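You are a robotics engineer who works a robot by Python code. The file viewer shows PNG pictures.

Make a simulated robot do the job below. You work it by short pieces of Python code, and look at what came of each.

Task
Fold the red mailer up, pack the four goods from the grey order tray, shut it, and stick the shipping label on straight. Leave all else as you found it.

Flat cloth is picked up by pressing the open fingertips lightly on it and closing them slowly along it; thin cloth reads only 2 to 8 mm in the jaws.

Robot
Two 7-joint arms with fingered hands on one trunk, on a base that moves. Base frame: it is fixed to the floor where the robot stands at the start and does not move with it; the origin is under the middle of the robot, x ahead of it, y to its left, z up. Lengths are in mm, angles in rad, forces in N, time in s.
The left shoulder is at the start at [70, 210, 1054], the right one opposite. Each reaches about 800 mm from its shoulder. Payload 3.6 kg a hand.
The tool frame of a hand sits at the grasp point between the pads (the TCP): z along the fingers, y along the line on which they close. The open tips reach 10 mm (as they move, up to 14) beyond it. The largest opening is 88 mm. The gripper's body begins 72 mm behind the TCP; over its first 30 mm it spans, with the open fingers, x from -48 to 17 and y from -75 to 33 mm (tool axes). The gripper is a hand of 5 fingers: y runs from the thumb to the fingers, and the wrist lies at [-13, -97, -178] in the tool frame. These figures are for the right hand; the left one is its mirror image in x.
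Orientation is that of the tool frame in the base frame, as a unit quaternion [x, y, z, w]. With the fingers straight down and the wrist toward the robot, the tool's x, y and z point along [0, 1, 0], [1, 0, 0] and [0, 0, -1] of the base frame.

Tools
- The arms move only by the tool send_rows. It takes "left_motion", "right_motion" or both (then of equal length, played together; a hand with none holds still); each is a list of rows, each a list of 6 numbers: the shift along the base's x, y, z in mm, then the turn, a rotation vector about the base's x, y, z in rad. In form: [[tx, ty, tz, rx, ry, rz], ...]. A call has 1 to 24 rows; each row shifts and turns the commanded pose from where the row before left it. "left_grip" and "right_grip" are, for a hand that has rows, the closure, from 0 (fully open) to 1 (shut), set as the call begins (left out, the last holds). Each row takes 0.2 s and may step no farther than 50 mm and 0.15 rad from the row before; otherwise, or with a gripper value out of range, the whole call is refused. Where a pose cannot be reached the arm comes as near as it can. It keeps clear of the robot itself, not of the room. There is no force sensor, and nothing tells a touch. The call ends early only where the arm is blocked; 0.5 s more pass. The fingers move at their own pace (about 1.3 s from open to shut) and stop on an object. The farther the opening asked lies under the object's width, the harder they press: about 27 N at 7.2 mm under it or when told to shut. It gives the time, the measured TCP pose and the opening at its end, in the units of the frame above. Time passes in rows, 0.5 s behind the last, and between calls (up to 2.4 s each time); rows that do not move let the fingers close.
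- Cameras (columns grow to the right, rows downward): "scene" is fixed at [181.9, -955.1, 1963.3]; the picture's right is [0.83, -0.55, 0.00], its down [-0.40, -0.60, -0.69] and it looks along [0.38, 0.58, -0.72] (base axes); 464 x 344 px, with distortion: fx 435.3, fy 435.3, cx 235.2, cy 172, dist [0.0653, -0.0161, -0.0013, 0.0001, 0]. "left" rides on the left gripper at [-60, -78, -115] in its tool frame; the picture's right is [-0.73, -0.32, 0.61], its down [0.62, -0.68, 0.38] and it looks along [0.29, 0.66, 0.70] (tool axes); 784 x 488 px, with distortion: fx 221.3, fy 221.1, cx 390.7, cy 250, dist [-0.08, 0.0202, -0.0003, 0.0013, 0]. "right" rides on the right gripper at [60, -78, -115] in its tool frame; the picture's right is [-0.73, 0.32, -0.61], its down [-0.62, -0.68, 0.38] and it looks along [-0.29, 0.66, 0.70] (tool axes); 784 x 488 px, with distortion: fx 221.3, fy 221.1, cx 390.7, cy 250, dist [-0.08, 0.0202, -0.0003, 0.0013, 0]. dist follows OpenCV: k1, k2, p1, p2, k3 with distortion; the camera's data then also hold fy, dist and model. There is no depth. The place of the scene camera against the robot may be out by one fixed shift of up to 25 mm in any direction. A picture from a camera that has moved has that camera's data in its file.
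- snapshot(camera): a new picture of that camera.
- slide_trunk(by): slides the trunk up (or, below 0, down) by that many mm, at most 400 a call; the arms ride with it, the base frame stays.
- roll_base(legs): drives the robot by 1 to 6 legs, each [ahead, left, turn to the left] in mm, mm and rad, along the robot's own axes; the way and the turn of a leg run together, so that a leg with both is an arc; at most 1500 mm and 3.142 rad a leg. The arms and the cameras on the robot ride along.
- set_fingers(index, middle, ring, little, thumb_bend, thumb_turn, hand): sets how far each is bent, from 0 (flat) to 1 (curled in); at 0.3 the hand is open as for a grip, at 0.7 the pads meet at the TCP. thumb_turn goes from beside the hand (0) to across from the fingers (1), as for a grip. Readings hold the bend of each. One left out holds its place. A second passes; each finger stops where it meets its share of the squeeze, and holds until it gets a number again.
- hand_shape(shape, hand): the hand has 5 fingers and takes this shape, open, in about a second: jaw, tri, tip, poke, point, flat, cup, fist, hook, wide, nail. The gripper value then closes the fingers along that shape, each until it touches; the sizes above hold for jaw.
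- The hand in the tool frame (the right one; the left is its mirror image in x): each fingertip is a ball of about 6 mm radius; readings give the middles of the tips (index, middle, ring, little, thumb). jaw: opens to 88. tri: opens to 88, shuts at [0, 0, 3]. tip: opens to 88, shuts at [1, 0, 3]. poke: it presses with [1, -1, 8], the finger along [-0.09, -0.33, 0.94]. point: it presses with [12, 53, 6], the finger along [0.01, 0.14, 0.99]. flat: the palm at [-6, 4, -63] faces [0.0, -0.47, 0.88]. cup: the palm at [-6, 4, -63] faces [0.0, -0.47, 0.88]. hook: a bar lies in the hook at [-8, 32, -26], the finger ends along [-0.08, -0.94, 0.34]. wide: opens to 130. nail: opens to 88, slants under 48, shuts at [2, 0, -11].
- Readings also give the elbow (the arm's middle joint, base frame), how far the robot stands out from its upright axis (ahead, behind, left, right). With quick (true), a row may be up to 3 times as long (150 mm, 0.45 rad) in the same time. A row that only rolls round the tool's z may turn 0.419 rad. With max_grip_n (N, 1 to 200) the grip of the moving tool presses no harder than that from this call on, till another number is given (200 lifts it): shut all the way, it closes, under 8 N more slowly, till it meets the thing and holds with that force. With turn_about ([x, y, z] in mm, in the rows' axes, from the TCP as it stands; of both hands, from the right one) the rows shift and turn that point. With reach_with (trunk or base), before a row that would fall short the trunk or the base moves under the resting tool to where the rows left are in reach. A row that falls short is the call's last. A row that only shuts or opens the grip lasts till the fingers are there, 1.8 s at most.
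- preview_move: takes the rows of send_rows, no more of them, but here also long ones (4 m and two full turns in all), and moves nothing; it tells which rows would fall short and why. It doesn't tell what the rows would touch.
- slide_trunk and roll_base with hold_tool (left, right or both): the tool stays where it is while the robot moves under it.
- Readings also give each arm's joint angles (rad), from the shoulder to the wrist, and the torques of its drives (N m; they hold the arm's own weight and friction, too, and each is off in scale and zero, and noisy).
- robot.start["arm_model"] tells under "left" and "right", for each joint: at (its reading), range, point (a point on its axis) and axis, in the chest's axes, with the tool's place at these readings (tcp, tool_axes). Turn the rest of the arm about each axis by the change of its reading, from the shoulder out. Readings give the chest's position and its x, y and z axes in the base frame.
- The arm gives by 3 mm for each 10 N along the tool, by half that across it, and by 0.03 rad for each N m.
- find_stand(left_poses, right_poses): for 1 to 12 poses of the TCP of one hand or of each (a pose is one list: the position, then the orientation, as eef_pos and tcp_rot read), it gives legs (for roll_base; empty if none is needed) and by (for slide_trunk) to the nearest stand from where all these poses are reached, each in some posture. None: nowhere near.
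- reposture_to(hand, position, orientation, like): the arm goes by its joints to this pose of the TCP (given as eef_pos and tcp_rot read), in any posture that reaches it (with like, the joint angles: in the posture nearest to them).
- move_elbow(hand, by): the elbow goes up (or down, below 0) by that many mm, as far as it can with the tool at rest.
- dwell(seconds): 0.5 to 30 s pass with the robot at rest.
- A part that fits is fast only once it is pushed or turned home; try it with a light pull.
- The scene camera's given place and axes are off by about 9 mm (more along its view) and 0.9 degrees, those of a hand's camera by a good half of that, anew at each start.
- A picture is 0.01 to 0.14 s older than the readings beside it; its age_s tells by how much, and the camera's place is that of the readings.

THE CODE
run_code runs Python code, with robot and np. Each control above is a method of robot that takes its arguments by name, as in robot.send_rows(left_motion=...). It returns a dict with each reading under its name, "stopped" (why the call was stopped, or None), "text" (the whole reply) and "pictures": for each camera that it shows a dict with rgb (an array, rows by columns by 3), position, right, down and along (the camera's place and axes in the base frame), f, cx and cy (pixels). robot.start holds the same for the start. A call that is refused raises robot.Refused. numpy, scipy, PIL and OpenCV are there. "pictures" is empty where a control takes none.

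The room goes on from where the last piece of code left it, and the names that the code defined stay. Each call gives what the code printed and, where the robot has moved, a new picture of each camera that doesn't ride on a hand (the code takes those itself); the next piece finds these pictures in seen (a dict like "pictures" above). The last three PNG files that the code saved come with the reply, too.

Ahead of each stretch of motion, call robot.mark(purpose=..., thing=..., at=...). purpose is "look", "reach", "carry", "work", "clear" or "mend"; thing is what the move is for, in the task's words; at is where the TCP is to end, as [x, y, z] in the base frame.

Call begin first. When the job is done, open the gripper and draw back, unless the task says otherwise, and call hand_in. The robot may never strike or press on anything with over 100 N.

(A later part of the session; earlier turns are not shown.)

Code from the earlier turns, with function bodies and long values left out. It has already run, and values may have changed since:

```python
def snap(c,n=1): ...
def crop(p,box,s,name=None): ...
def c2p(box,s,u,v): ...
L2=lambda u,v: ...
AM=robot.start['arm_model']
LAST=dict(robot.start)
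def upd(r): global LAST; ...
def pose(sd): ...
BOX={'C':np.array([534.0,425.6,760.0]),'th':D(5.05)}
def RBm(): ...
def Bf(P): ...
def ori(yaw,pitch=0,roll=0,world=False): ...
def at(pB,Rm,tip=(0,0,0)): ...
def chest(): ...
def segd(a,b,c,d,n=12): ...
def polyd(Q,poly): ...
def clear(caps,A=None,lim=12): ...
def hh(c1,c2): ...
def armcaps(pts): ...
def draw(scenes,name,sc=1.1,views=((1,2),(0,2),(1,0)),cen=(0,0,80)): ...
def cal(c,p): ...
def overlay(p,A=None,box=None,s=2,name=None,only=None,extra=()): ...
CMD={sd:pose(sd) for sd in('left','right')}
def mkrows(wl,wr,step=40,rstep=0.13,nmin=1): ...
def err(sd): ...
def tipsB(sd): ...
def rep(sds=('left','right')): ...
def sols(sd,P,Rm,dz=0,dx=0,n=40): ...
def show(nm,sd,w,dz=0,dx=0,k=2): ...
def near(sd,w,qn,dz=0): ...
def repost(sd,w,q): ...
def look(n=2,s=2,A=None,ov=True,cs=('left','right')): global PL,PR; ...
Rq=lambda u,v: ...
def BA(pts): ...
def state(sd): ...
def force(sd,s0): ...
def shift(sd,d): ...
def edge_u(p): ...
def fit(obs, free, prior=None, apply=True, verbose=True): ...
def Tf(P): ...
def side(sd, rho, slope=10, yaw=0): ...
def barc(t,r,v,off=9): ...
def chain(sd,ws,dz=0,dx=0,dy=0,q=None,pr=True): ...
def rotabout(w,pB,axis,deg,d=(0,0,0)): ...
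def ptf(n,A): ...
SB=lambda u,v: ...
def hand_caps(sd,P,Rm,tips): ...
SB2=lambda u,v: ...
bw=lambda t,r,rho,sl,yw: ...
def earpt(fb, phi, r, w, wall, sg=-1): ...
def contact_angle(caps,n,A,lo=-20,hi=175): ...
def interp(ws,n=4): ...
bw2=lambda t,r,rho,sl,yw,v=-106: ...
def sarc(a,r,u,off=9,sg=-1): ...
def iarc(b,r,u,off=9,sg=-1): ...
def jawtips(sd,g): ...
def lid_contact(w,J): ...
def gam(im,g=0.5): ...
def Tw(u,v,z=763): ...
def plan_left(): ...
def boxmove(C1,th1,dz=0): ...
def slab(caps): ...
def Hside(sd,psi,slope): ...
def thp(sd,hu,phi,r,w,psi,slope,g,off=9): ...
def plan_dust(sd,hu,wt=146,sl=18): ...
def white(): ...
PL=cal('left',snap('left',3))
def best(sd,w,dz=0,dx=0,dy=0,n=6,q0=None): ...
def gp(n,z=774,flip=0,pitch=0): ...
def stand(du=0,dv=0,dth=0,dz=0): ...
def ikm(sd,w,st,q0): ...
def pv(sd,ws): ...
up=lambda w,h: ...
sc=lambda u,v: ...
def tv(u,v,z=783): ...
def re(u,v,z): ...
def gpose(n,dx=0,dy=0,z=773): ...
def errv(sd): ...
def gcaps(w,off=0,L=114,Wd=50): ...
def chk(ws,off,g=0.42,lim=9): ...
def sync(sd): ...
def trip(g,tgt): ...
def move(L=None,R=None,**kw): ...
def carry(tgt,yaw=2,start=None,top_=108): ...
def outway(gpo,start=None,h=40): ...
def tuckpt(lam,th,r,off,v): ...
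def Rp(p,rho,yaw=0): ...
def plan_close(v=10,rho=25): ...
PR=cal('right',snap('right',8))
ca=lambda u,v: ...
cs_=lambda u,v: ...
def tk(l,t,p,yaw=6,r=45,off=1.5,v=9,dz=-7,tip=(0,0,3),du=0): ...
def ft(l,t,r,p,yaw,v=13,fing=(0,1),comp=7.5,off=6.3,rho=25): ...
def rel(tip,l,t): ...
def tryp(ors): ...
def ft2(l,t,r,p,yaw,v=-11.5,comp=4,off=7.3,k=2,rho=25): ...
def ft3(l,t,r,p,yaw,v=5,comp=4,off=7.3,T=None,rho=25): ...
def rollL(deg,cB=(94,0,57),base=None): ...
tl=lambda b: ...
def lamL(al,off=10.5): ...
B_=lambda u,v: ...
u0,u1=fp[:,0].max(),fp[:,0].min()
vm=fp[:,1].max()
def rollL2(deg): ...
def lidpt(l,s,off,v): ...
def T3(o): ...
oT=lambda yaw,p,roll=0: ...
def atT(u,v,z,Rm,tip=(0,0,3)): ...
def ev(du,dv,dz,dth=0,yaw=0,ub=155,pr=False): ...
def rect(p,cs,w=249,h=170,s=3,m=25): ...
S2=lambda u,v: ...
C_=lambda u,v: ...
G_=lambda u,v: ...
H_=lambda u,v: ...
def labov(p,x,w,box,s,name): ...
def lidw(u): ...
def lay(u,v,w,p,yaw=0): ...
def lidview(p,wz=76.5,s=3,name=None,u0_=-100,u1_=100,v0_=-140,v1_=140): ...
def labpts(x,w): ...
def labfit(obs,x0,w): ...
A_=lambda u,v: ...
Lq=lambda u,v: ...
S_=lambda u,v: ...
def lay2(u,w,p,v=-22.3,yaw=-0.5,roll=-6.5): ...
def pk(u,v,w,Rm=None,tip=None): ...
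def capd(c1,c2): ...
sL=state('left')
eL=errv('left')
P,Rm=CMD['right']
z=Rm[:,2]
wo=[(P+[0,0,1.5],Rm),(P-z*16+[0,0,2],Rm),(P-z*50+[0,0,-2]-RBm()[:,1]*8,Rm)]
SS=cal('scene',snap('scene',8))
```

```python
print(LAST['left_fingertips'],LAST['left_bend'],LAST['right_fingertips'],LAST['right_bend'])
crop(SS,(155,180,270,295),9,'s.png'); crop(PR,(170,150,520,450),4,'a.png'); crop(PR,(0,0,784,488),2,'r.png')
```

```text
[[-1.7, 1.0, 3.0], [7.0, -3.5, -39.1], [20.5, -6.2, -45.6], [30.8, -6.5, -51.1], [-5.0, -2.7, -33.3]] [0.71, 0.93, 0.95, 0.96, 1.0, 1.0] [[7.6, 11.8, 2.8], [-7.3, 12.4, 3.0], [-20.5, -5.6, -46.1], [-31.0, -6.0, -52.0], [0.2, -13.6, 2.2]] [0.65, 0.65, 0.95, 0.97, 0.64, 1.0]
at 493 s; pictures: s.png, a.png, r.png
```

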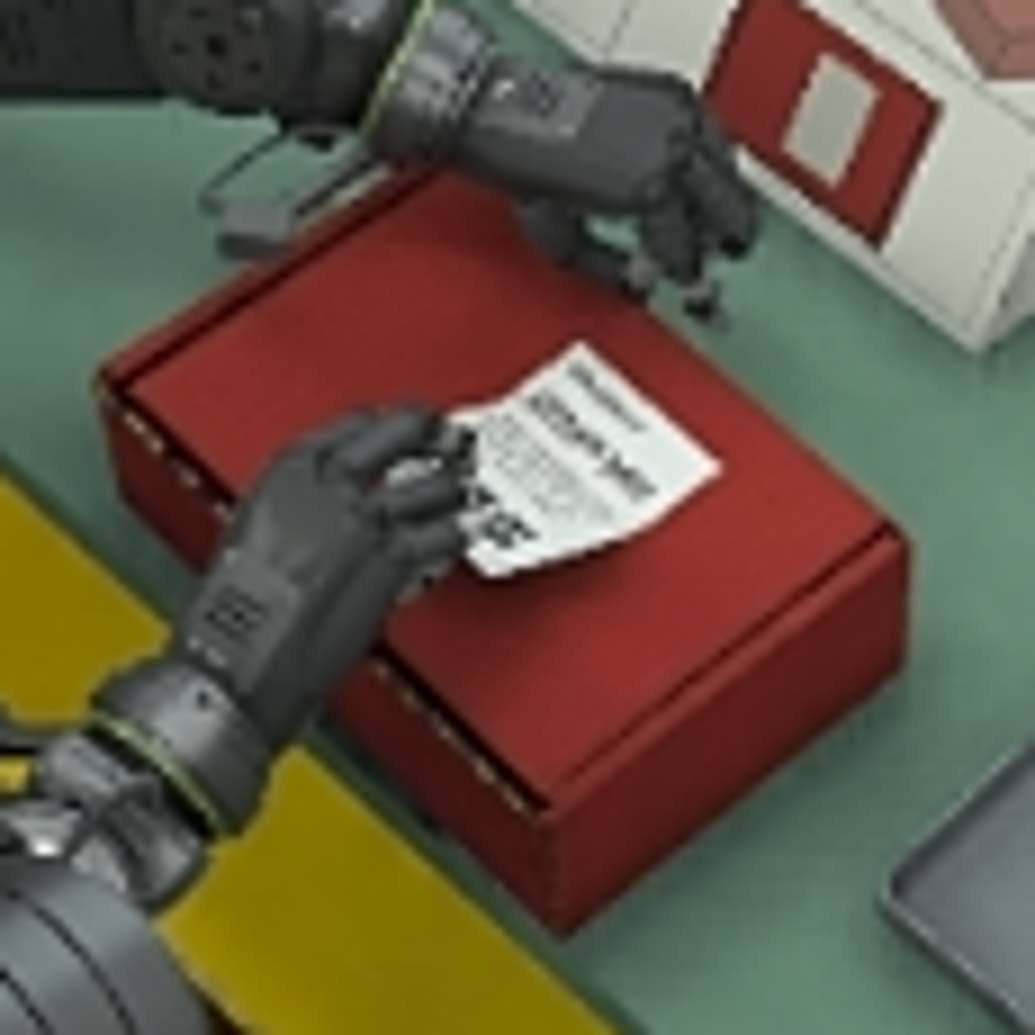

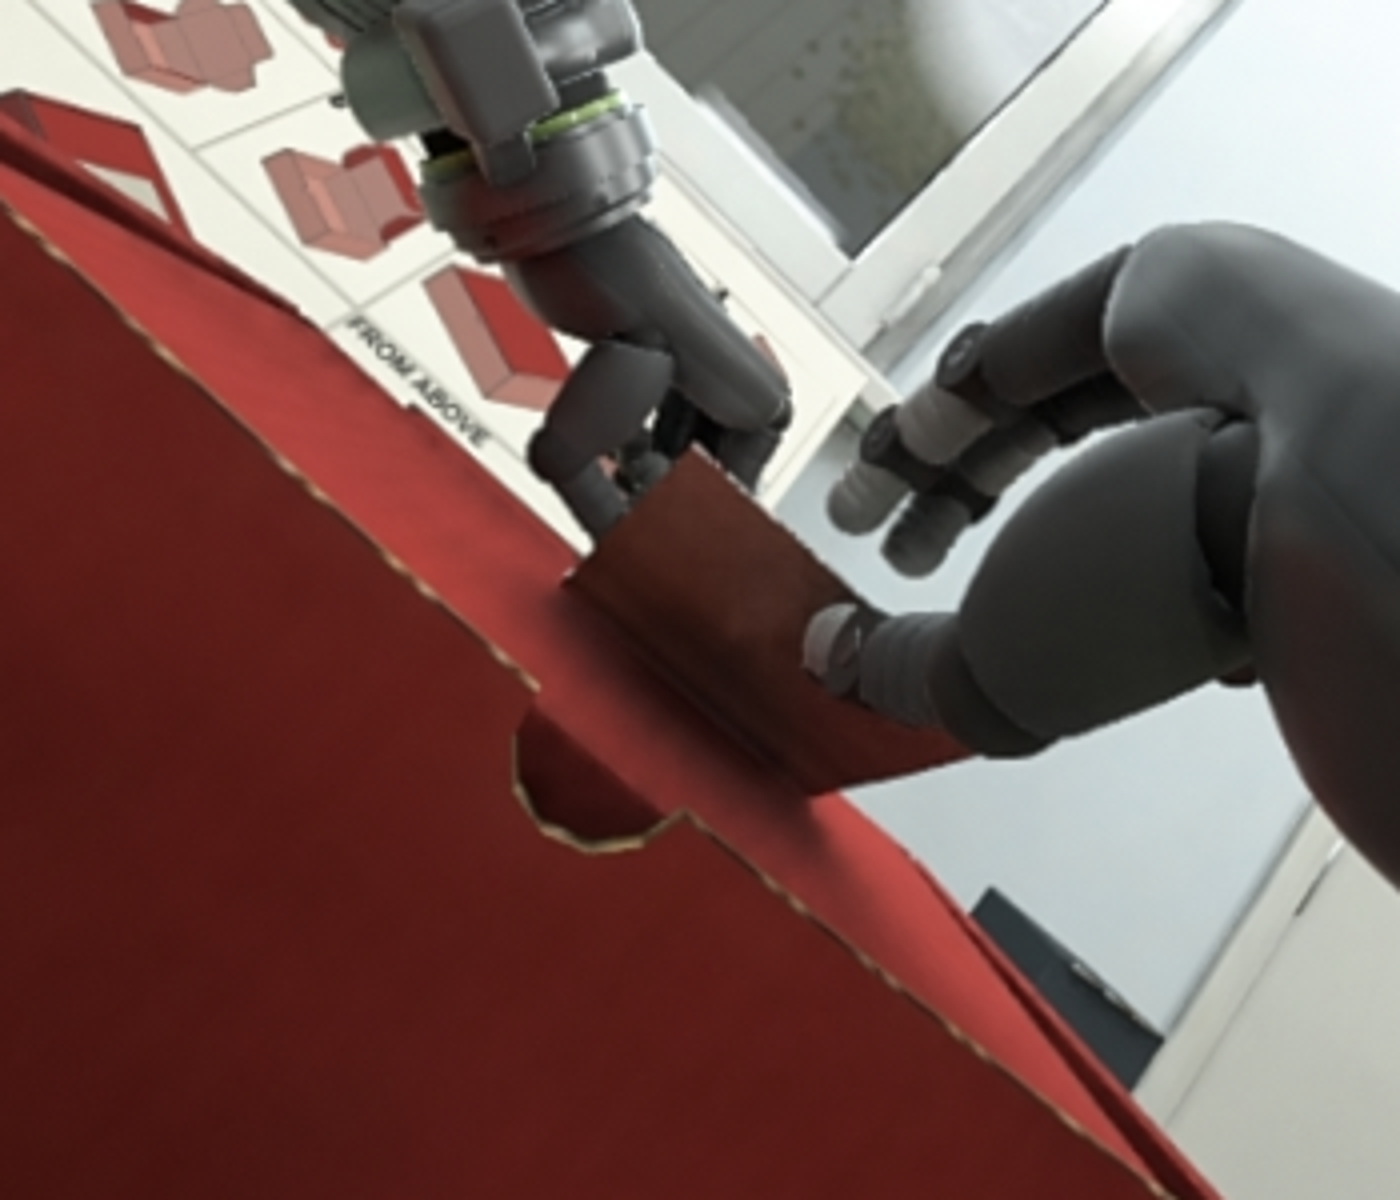

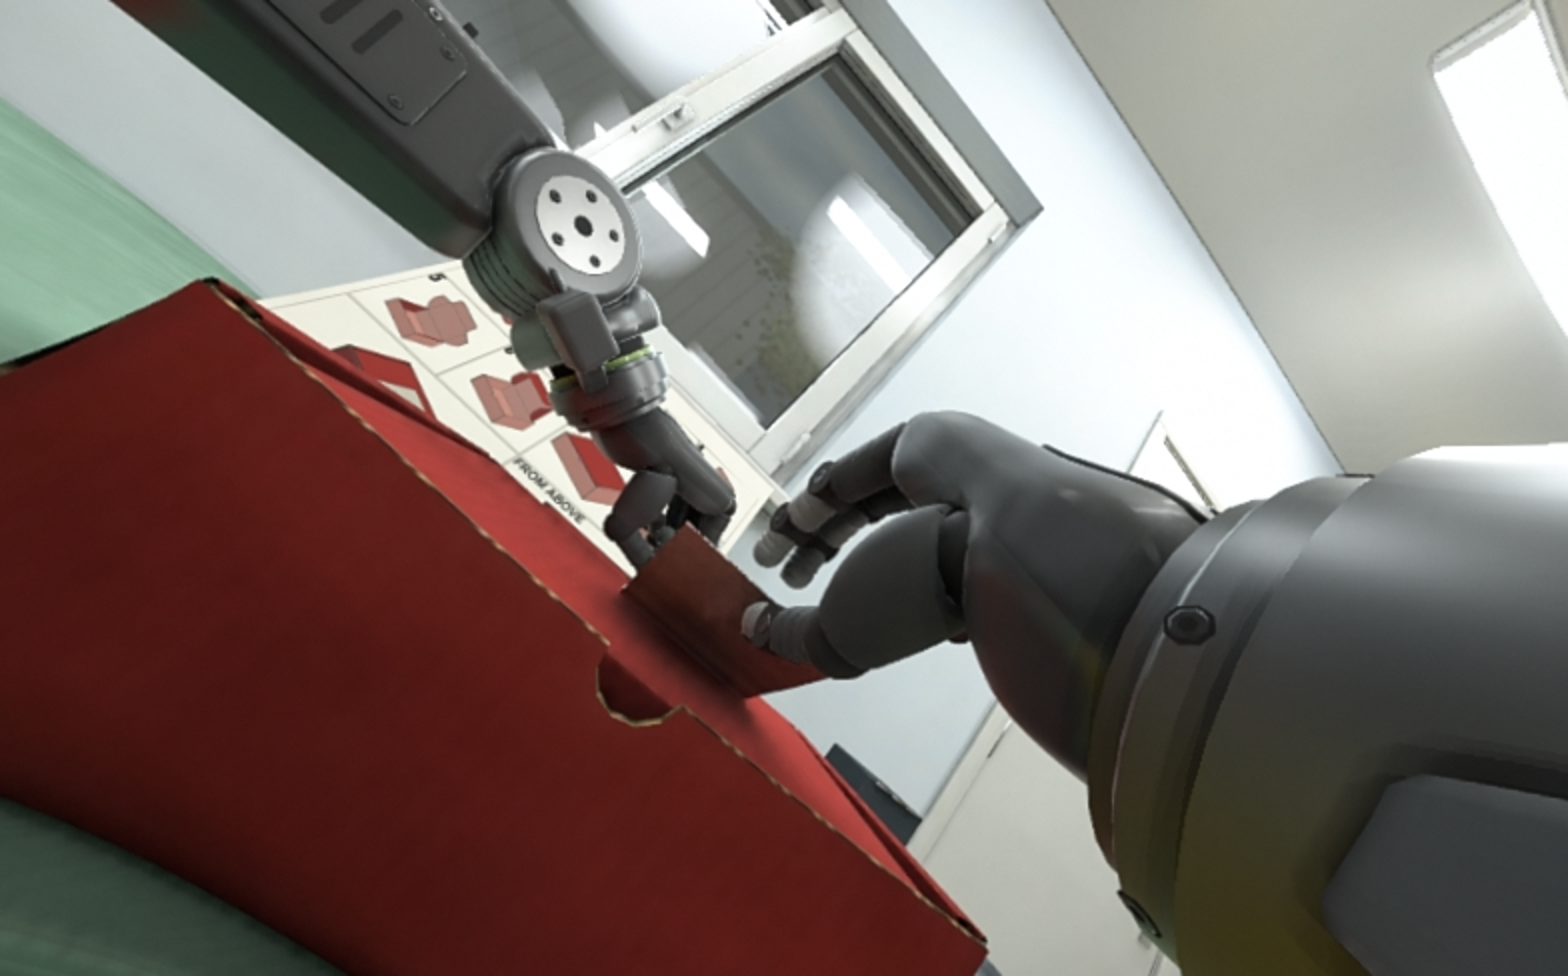

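```python
SS=cal('scene',snap('scene',3)); look(2,2,ov=False)
BOX_old={'C':BOX['C'].copy(),'th':BOX['th']}
cb=(155,180)
obs=[(SS,c2p(cb,9,95,385),'front',(u1,vm)),(SS,c2p(cb,9,545,815),'front',(u1,-vm)),(SS,c2p(cb,9,565,938),'front',(u0,-vm)),(SS,c2p(cb,9,912,543),'back',(160,-vm)),
(SS,c2p(cb,9,130,392),'lid',(321,114)),(SS,c2p(cb,9,548,790),'lid',(321,-114)),
(PR,L2(205,280),'front',(u1,vm)),(PR,L2(985,945),'front',(u1,-vm))]
fit(obs[:6],['x','y','th'],apply=False)
fit(obs[6:],['x','y','th'],apply=False)
fit(obs,['x','y','th'])
print(BOX, Tf(BOX['C']))
overlay(SS,box=(130,160,300,310),s=6,name='s.png',only=['front','lid','back','outR','outL'])
overlay(PL,s=2,name='l.png',only=['front','lid','back'])
overlay(PR,s=2,name='r.png',only=['front','lid','back'])
print(tipsB('right'),tipsB('left'))
```

```text
{'x': 561.4, 'y': -190.7, 'th': 9.8} res [0.8 0.8 1.  1.5 0.9 0.9]
{'x': 559.7, 'y': -190.3, 'th': 9.7} res [0.2 0.5]
{'x': 559.8, 'y': -190.5, 'th': 9.9} res [0.5 0.5 1.4 1.6 1.1 1.3 0.1 0.6]
{'C': array([ 559.753, -190.518,  763.   ]), 'th': np.float64(0.17242884594645264)} [[  92.8 -873.4]]
[[-32.6 -10.5 126.7]
 [-30.1 -25.1 128.6]
 [-79.8 -44.3 137.1]
 [-83.8 -55.2 140.6]
 [-43.6 -21.7 105.4]] [[101.9  -9.6  79.8]
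 [ 97.   19.2 111.7]
 [106.3  30.7 115.4]
 [114.   38.4 119.8]
 [ 88.1  10.2 107.4]]
at 493 s; pictures: s.png, l.png, r.png
```

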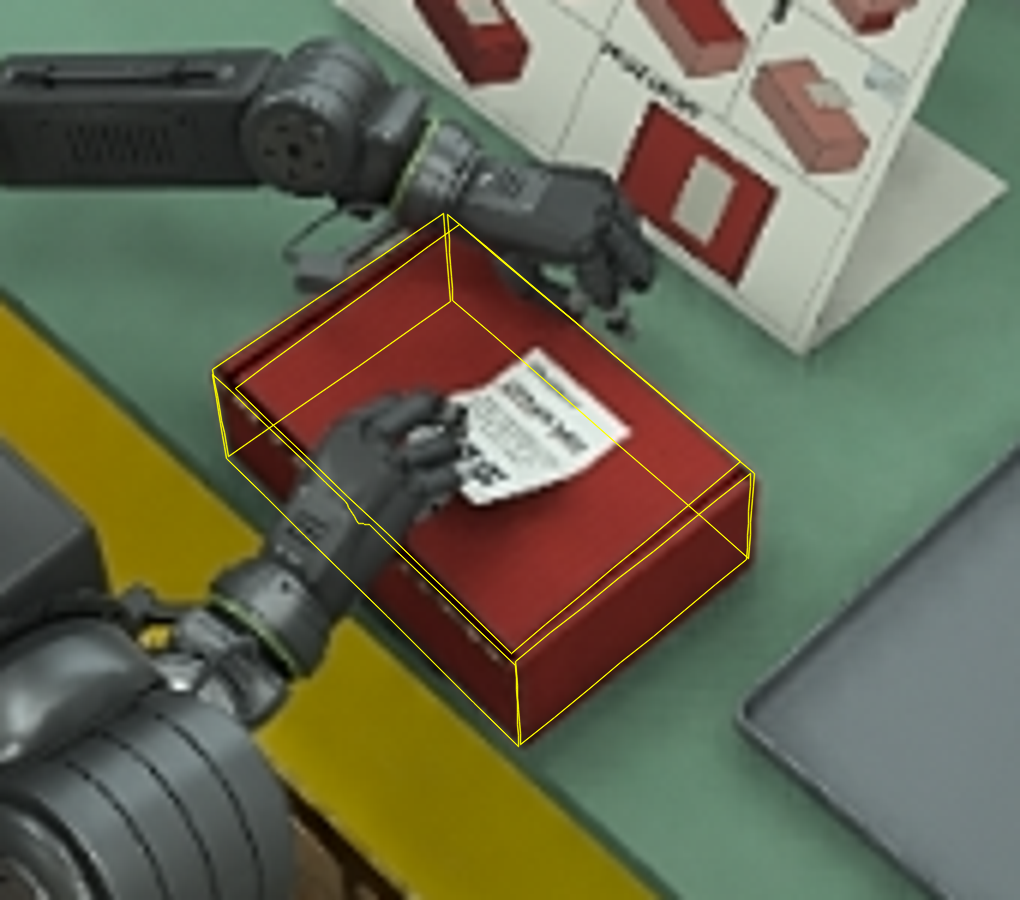

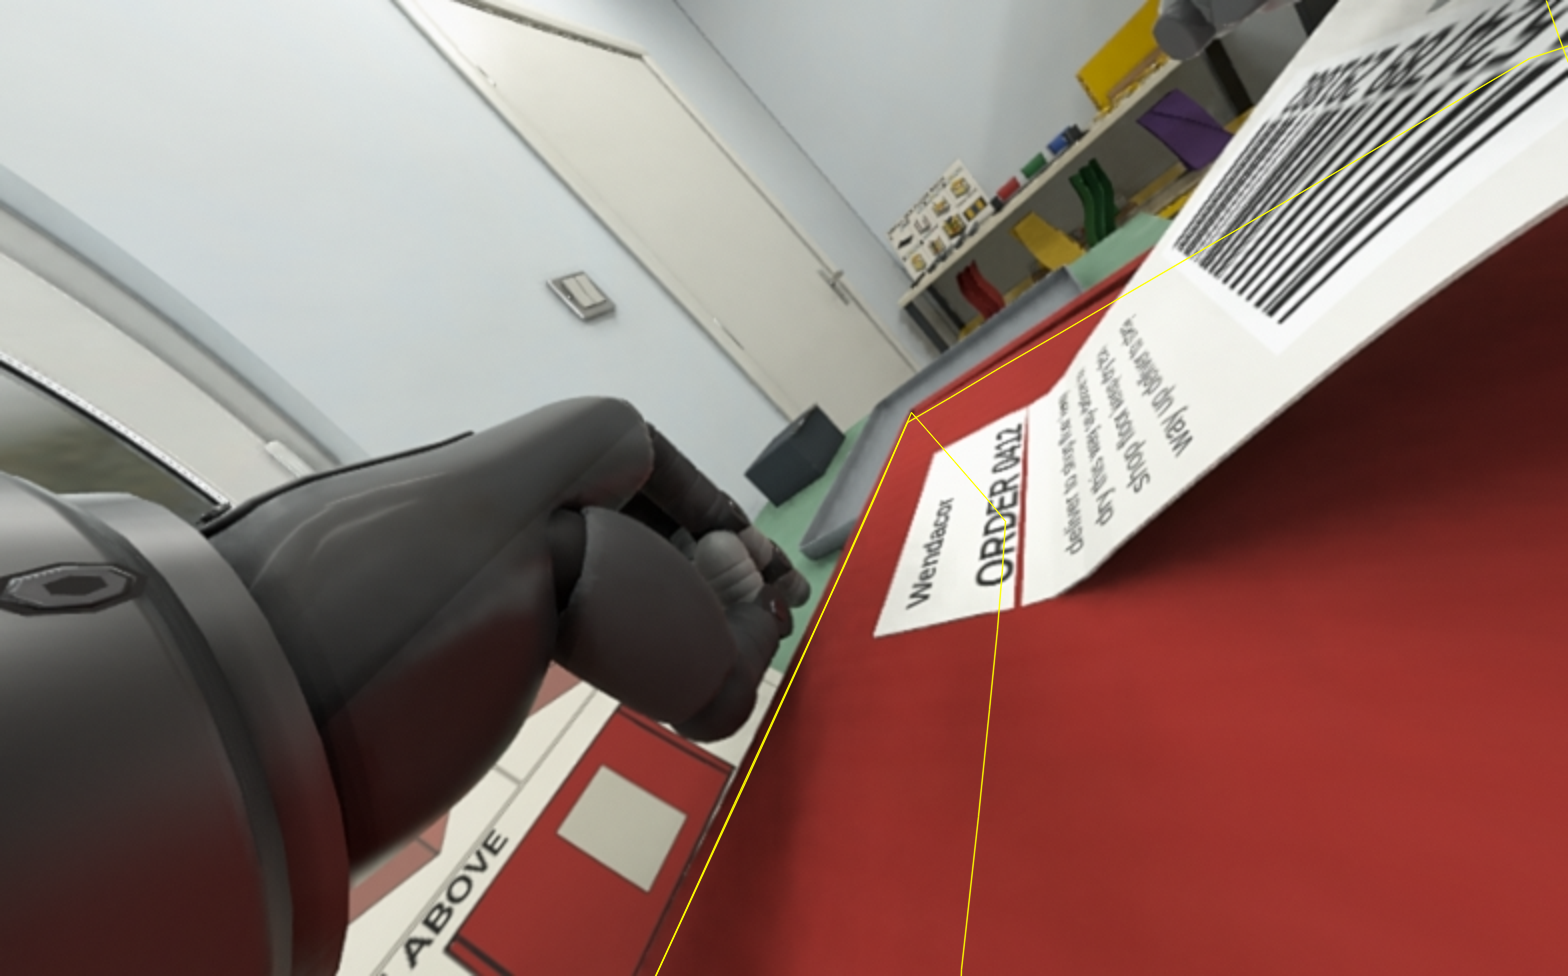

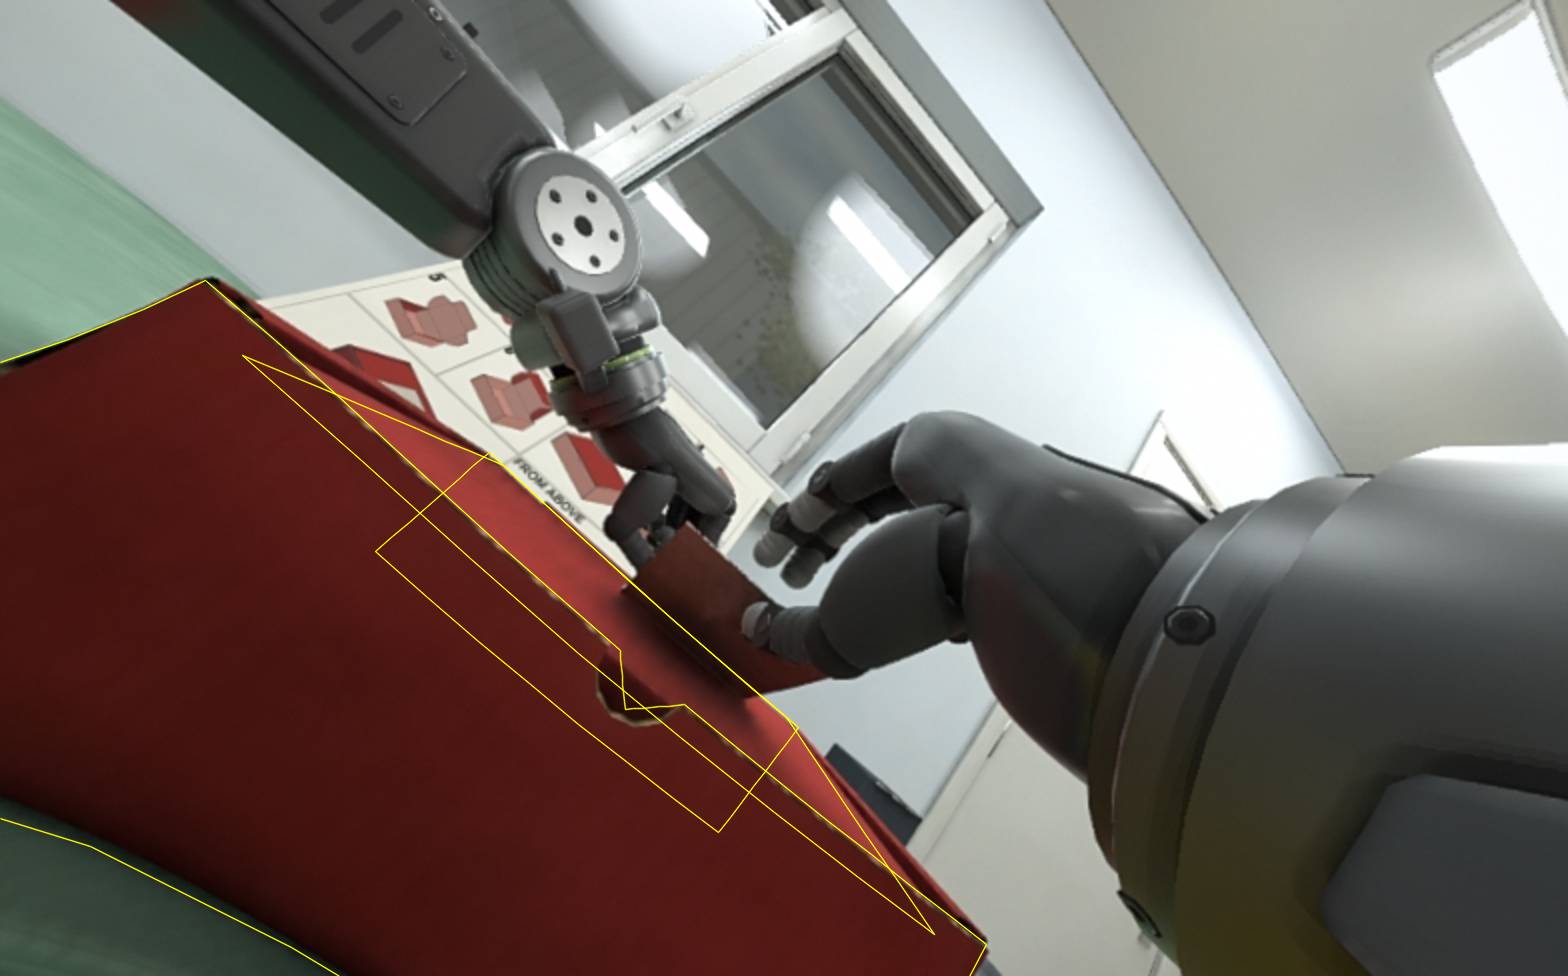

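```python
crop(PL,(640,0,784,110),8,'a.png'); crop(PR,(300,240,440,360),8,'b.png'); crop(SS,(190,210,245,255),18,'c.png')
print('camL',Bf(PL['position']).round(1),'camR',Bf(PR['position']).round(1))
print(LAST['right_fingertips'],LAST['left_fingertips']); print([ (k,v) for k,v in LAST.items() if 'bend' in k or 'finger' in k])
print(Bf(CMD['left'][0]),Bf(CMD['right'][0]),errv('left'),errv('right'))
```

```text
camL [ -5.5  74.2 129.3] camR [-190.8   21.    96. ]
[[7.6, 11.8, 2.8], [-7.3, 12.4, 3.0], [-20.5, -5.6, -46.1], [-31.0, -6.0, -52.0], [0.2, -13.6, 2.2]] [[-1.7, 1.0, 3.0], [7.0, -3.5, -39.1], [20.5, -6.2, -45.6], [30.8, -6.5, -51.1], [-5.0, -2.7, -33.3]]
[('left_bend', [0.71, 0.93, 0.95, 0.96, 1.0, 1.0]), ('left_fingertips', [[-1.7, 1.0, 3.0], [7.0, -3.5, -39.1], [20.5, -6.2, -45.6], [30.8, -6.5, -51.1], [-5.0, -2.7, -33.3]]), ('right_bend', [0.65, 0.65, 0.95, 0.97, 0.64, 1.0]), ('right_fingertips', [[7.6, 11.8, 2.8], [-7.3, 12.4, 3.0], [-20.5, -5.6, -46.1], [-31.0, -6.0, -52.0], [0.2, -13.6, 2.2]])]
[101.898  -7.529  82.565] [-40.605 -20.154 117.498] [ 0.168  1.052 -0.865] [1.192 0.34  0.902]
at 493 s; pictures: a.png, b.png, c.png
```

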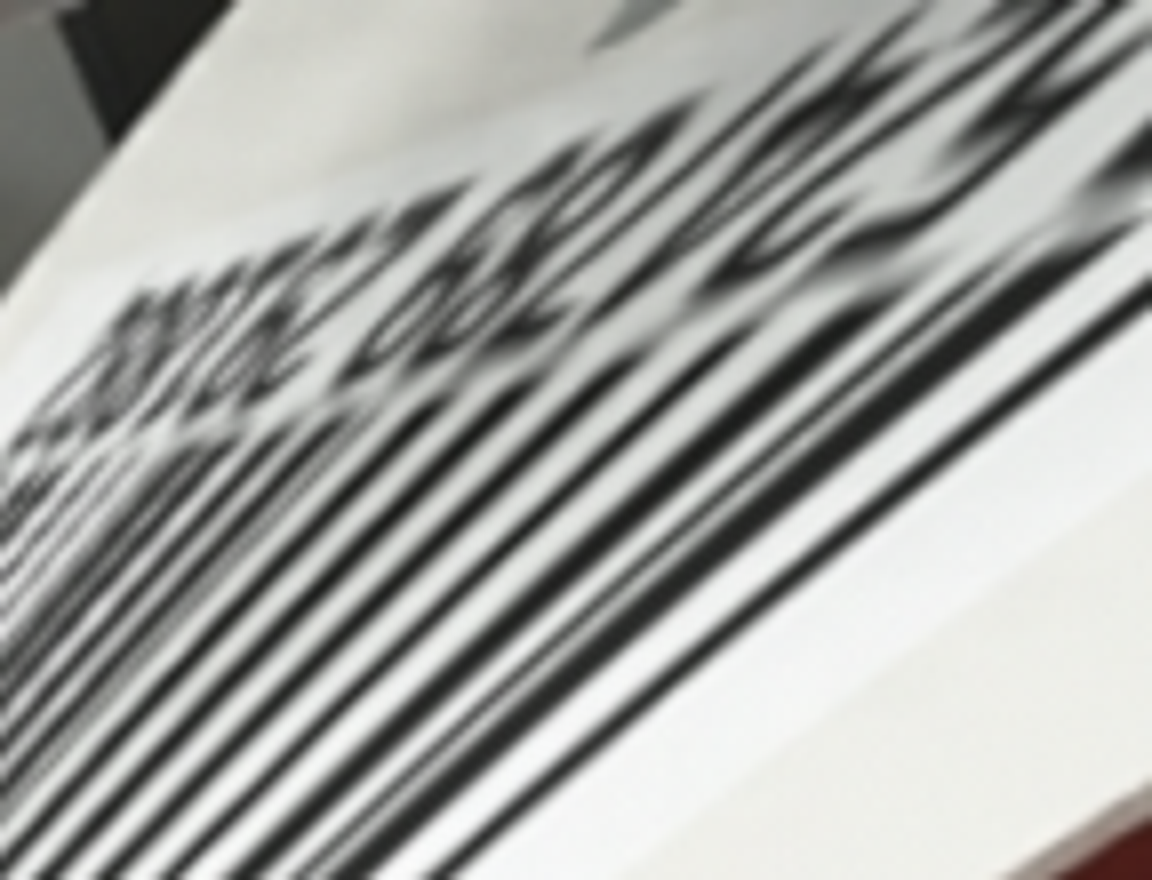

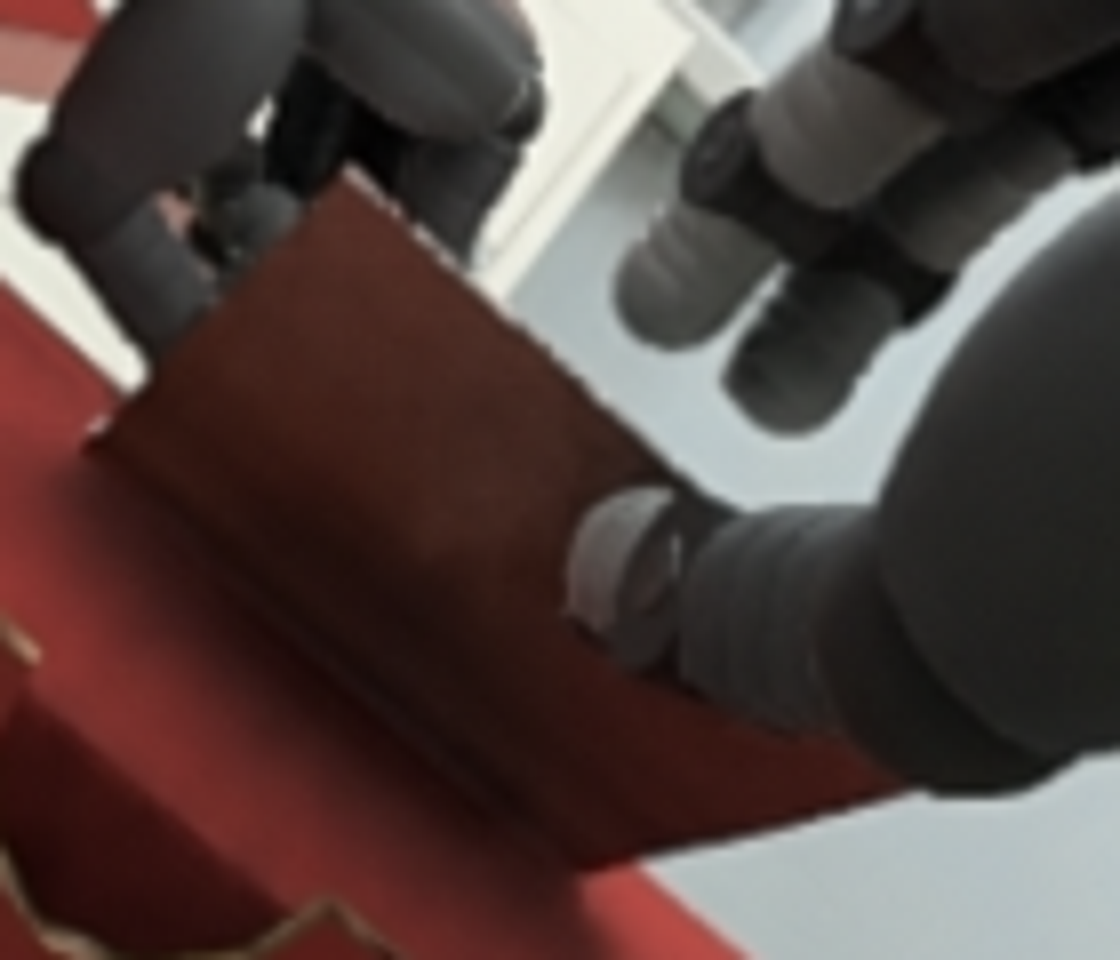

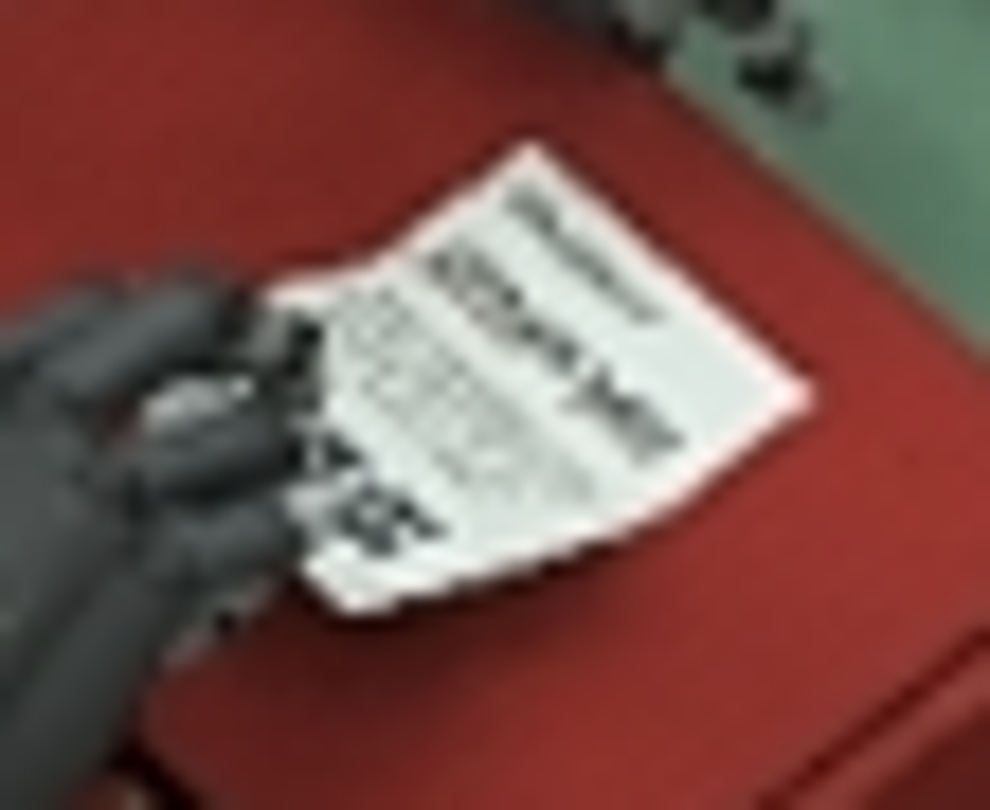

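```python
TP=np.array(LAST['left_fingertips'][0]); TH=np.array(LAST['right_fingertips'][4])
RR=CMD['right'][1]
wR=at((-46,-21.5,91.5),RR,TH)
def hh(wl,wr,lim=30):
    cl=hand_caps('left',*wl,LAST['left_fingertips']); cr=hand_caps('right',*wr,LAST['right_fingertips']); o={}
    for n,a,b,r in cl:
        A=a+(b-a)*np.linspace(0,1,9)[:,None]
        for m,c,d,s in cr:
            Bq=c+(d-c)*np.linspace(0,1,9)[:,None]; dd=np.linalg.norm(A[:,None]-Bq[None],axis=2).min()-r-s
            if dd<lim: o[(n,m)]=round(min(dd,o.get((n,m),99)))
    return o
for yaw,p in[(-63,35),(-75,35),(-85,35),(-95,35),(-85,25),(-85,45)]:
    for u in(0,):
        w=pk(u,-21,80,ori(yaw,p)); print(yaw,p,u,hh(w,wR),clear(hand_caps('left',*w,LAST['left_fingertips']),lim=15)); chain('left',[w])
print('right')
chain('right',[wR,at((-60,-21.5,95),RR,TH),at((-80,-21.5,100),RR,TH)])
chain('right',[wR,at((-60,-21.5,95),RR,TH),at((-80,-21.5,100),RR,TH)],dz=70)
print(clear(hand_caps('right',*wR,LAST['right_fingertips']),lim=15))
print(LAST['left_joint angles'],LAST['right_joint angles'],AM['right']['range'])
```

```text
-63 35 0 {('palm', 'f0'): 19, ('palm', 't0'): 16, ('palm', 'f1'): 22, ('palm', 't1'): 19, ('f0', 'f0'): 24, ('f0', 't0'): 20, ('f0', 'f1'): 26, ('f0', 't1'): 19, ('t0', 't0'): 27, ('t0', 't1'): 22, ('t1', 't0'): 23, ('t1', 't1'): 28, ('thb', 't0'): 21, ('th', 't0'): 27, ('t4', 't0'): 11, ('t4', 't1'): 18, ('t4', 't4'): 28} {('t0', 'lid'): 2, ('th', 'lid'): 15}
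[ 0.56  0.67 -0.95  2.23  0.8  -0.63  0.08] err 0.0 0.0 mg 0.28 elb [ -98. -468.] 861.0 wr [  28. -721.] 935.0
-75 35 0 {('palm', 'f0'): 24, ('palm', 't0'): 20, ('palm', 'f1'): 26, ('palm', 't1'): 23, ('f0', 'f0'): 28, ('f0', 't0'): 22, ('f0', 't1'): 19, ('t0', 't0'): 27, ('t0', 't1'): 21, ('t1', 't0'): 28, ('thb', 't0'): 29, ('t4', 't0'): 16, ('t4', 't1'): 23} {('t0', 'lid'): 2, ('th', 'lid'): 14}
[ 0.7   0.7  -1.03  2.11  1.33 -0.57 -0.37] err 0.1 0.0 mg 0.4 elb [ -75. -459.] 888.0 wr [  65. -712.] 935.0
-85 35 0 {('palm', 'f0'): 27, ('palm', 't0'): 23, ('palm', 'f1'): 29, ('palm', 't1'): 26, ('f0', 't0'): 23, ('f0', 't1'): 18, ('t0', 't0'): 26, ('t0', 't1'): 20, ('f1', 't1'): 30, ('t4', 't0'): 20, ('t4', 't1'): 27} {('t0', 'lid'): 2, ('th', 'lid'): 14}
[ 0.78  0.68 -1.07  1.99  1.72 -0.65 -0.75] err 0.0 0.0 mg 0.52 elb [ -59. -465.] 899.0 wr [  97. -710.] 935.0
-95 35 0 {('palm', 't0'): 27, ('palm', 't1'): 29, ('f0', 't0'): 23, ('f0', 't1'): 17, ('t0', 't0'): 25, ('t0', 't1'): 19, ('f1', 't1'): 29, ('t4', 't0'): 24} {('t0', 'lid'): 2, ('th', 'lid'): 13, ('t4', 'lid'): 15}
[ 0.8   0.61 -1.03  1.86  1.93 -0.85 -0.99] err 0.0 0.0 mg 0.57 elb [ -46. -483.] 896.0 wr [ 129. -714.] 935.0
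-85 25 0 {('palm', 'f0'): 27, ('palm', 't0'): 24, ('palm', 'f1'): 26, ('palm', 't1'): 23, ('f0', 't0'): 26, ('f0', 't1'): 19, ('t0', 't0'): 29, ('t0', 't1'): 21, ('t4', 't0'): 18, ('t4', 't1'): 23} {('t0', 'lid'): 2}
[ 0.89  0.65 -1.11  2.01  1.53 -0.78 -0.49] err 0.0 0.0 mg 0.5 elb [ -37. -474.] 916.0 wr [  98. -729.] 966.0
-85 45 0 {('palm', 't0'): 25, ('f0', 't0'): 21, ('f0', 't1'): 18, ('t0', 't0'): 23, ('t0', 't1'): 20, ('f1', 't1'): 30, ('t4', 't0'): 23} {('cam', 'front'): 15, ('t0', 'lid'): 2, ('th', 'lid'): 4, ('t4', 'lid'): 6, ('cam', 'outL'): 10, ('cam', 'spL'): 9, ('cam', 'inL'): 9}
[ 0.62  0.66 -0.95  1.95  1.96 -0.63 -1.06] err 0.0 0.0 mg 0.57 elb [ -84. -469.] 871.0 wr [  97. -697.] 902.0
right
[-0.3   0.38 -0.91  2.44 -1.45 -0.86  1.09] err 0.0 0.0 mg 0.07 elb [ -308. -1156.] 785.0 wr [-150. -923.] 867.0
[-0.33  0.39 -0.94  2.46 -1.5  -0.87  1.09] err 0.0 0.0 mg 0.05 elb [ -318. -1158.] 788.0 wr [-164. -923.] 871.0
[-0.38  0.4  -0.98  2.5  -1.57 -0.89  1.1 ] err 0.0 0.0 mg 0.02 elb [ -332. -1161.] 793.0 wr [-184. -922.] 876.0
[-0.32  0.42 -0.9   2.22 -1.67 -0.86  1.44] err 0.0 0.0 mg 0.29 elb [ -313. -1166.] 860.0 wr [-150. -923.] 867.0
[-0.35  0.43 -0.92  2.25 -1.71 -0.88  1.43] err 0.0 0.0 mg 0.27 elb [ -322. -1169.] 863.0 wr [-164. -923.] 871.0
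[-0.4   0.45 -0.96  2.28 -1.76 -0.91  1.43] err 0.0 0.0 mg 0.24 elb [ -334. -1173.] 869.0 wr [-184. -922.] 876.0
{('th', 'front'): 9, ('t4', 'front'): 10}
[0.768, 0.585, -0.984, 1.862, 1.216, -0.555, -0.267] [-0.29, 0.379, -0.906, 2.482, -1.403, -0.864, 1.023] [[-1.15192, 2.96706], [-0.40143, 2.56563], [-2.56563, 2.56563], [0.03491, 2.51327], [-2.86234, 2.86234], [-1.41372, 1.41372], [-3.00197, 3.00197]]
at 493 s; pictures: none, as the robot has not moved
```

```python
w=pk(0,-21,80,ori(-75,35)); chain('left',[w],dz=60)
robot.mark(purpose='mend',thing='shipping label (clings to the right thumb)',at=[float(x) for x in pose('right')[0]])
r=upd(robot.slide_trunk(by=60,hold_tool='right')); print(r['stopped'], r['text'][:300])
print(sync('left'),sync('right')); rep(); print(tipsB('right'),tipsB('left'))
SS=cal('scene',snap('scene',2)); look(1,2,ov=False)
overlay(SS,box=(130,160,300,310),s=6,name='s.png',only=['front','lid','back','outR','outL'])
overlay(PL,s=2,name='l.png',only=['front','lid','back'])
overlay(PR,s=2,name='r.png',only=['front','lid','back'])
```

```text
[ 0.63  0.69 -1.11  2.    1.43 -0.46 -0.6 ] err 0.0 0.0 mg 0.52 elb [ -89. -463.] 932.0 wr [  65. -712.] 935.0
None clock: 494.6
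left_eef_pos: [662.6, -180.6, 904.1]
left_tcp_rot: [0.905, 0.302, 0.095, 0.286]
left_opening: 0.1
left_shape: poke
left_bend: [0.71, 0.93, 0.95, 0.96, 1.0, 1.0]
left_fingertips: [[-1.7, 1.0, 3.0], [7.0, -3.5, -39.1], [20.5, -6.2, -45.6], [30.8, -6.5, -51.1], [-5.0, -2.7, -33.3]]
left_jo
[-1.1  1.   1.4] [ 0.3 -0.7 -0.7]
left B [103.   -7.9 141.1] err [ 0.9 -1.2 -1.4] [0. 0. 0.] open 0.1 q [0.784, 0.59, -0.998, 1.864, 1.22, -0.55, -0.257]
right B [-39.6 -20.3 118.1] err [-0.2  0.7  0.7] [0. 0. 0.] open 12.8 q [-0.309, 0.431, -0.906, 2.309, -1.59, -0.866, 1.321]
[[-32.8 -10.8 126.4]
 [-30.4 -25.4 128.3]
 [-80.1 -44.6 136.8]
 [-84.1 -55.4 140.3]
 [-44.  -21.6 105.9]] [[102.7 -10.9 139.2]
 [ 97.8  17.9 171.1]
 [107.1  29.3 174.8]
 [114.7  37.  179.2]
 [ 88.9   8.9 166.8]]
at 495 s; pictures: scene, s.png, l.png, r.png
```

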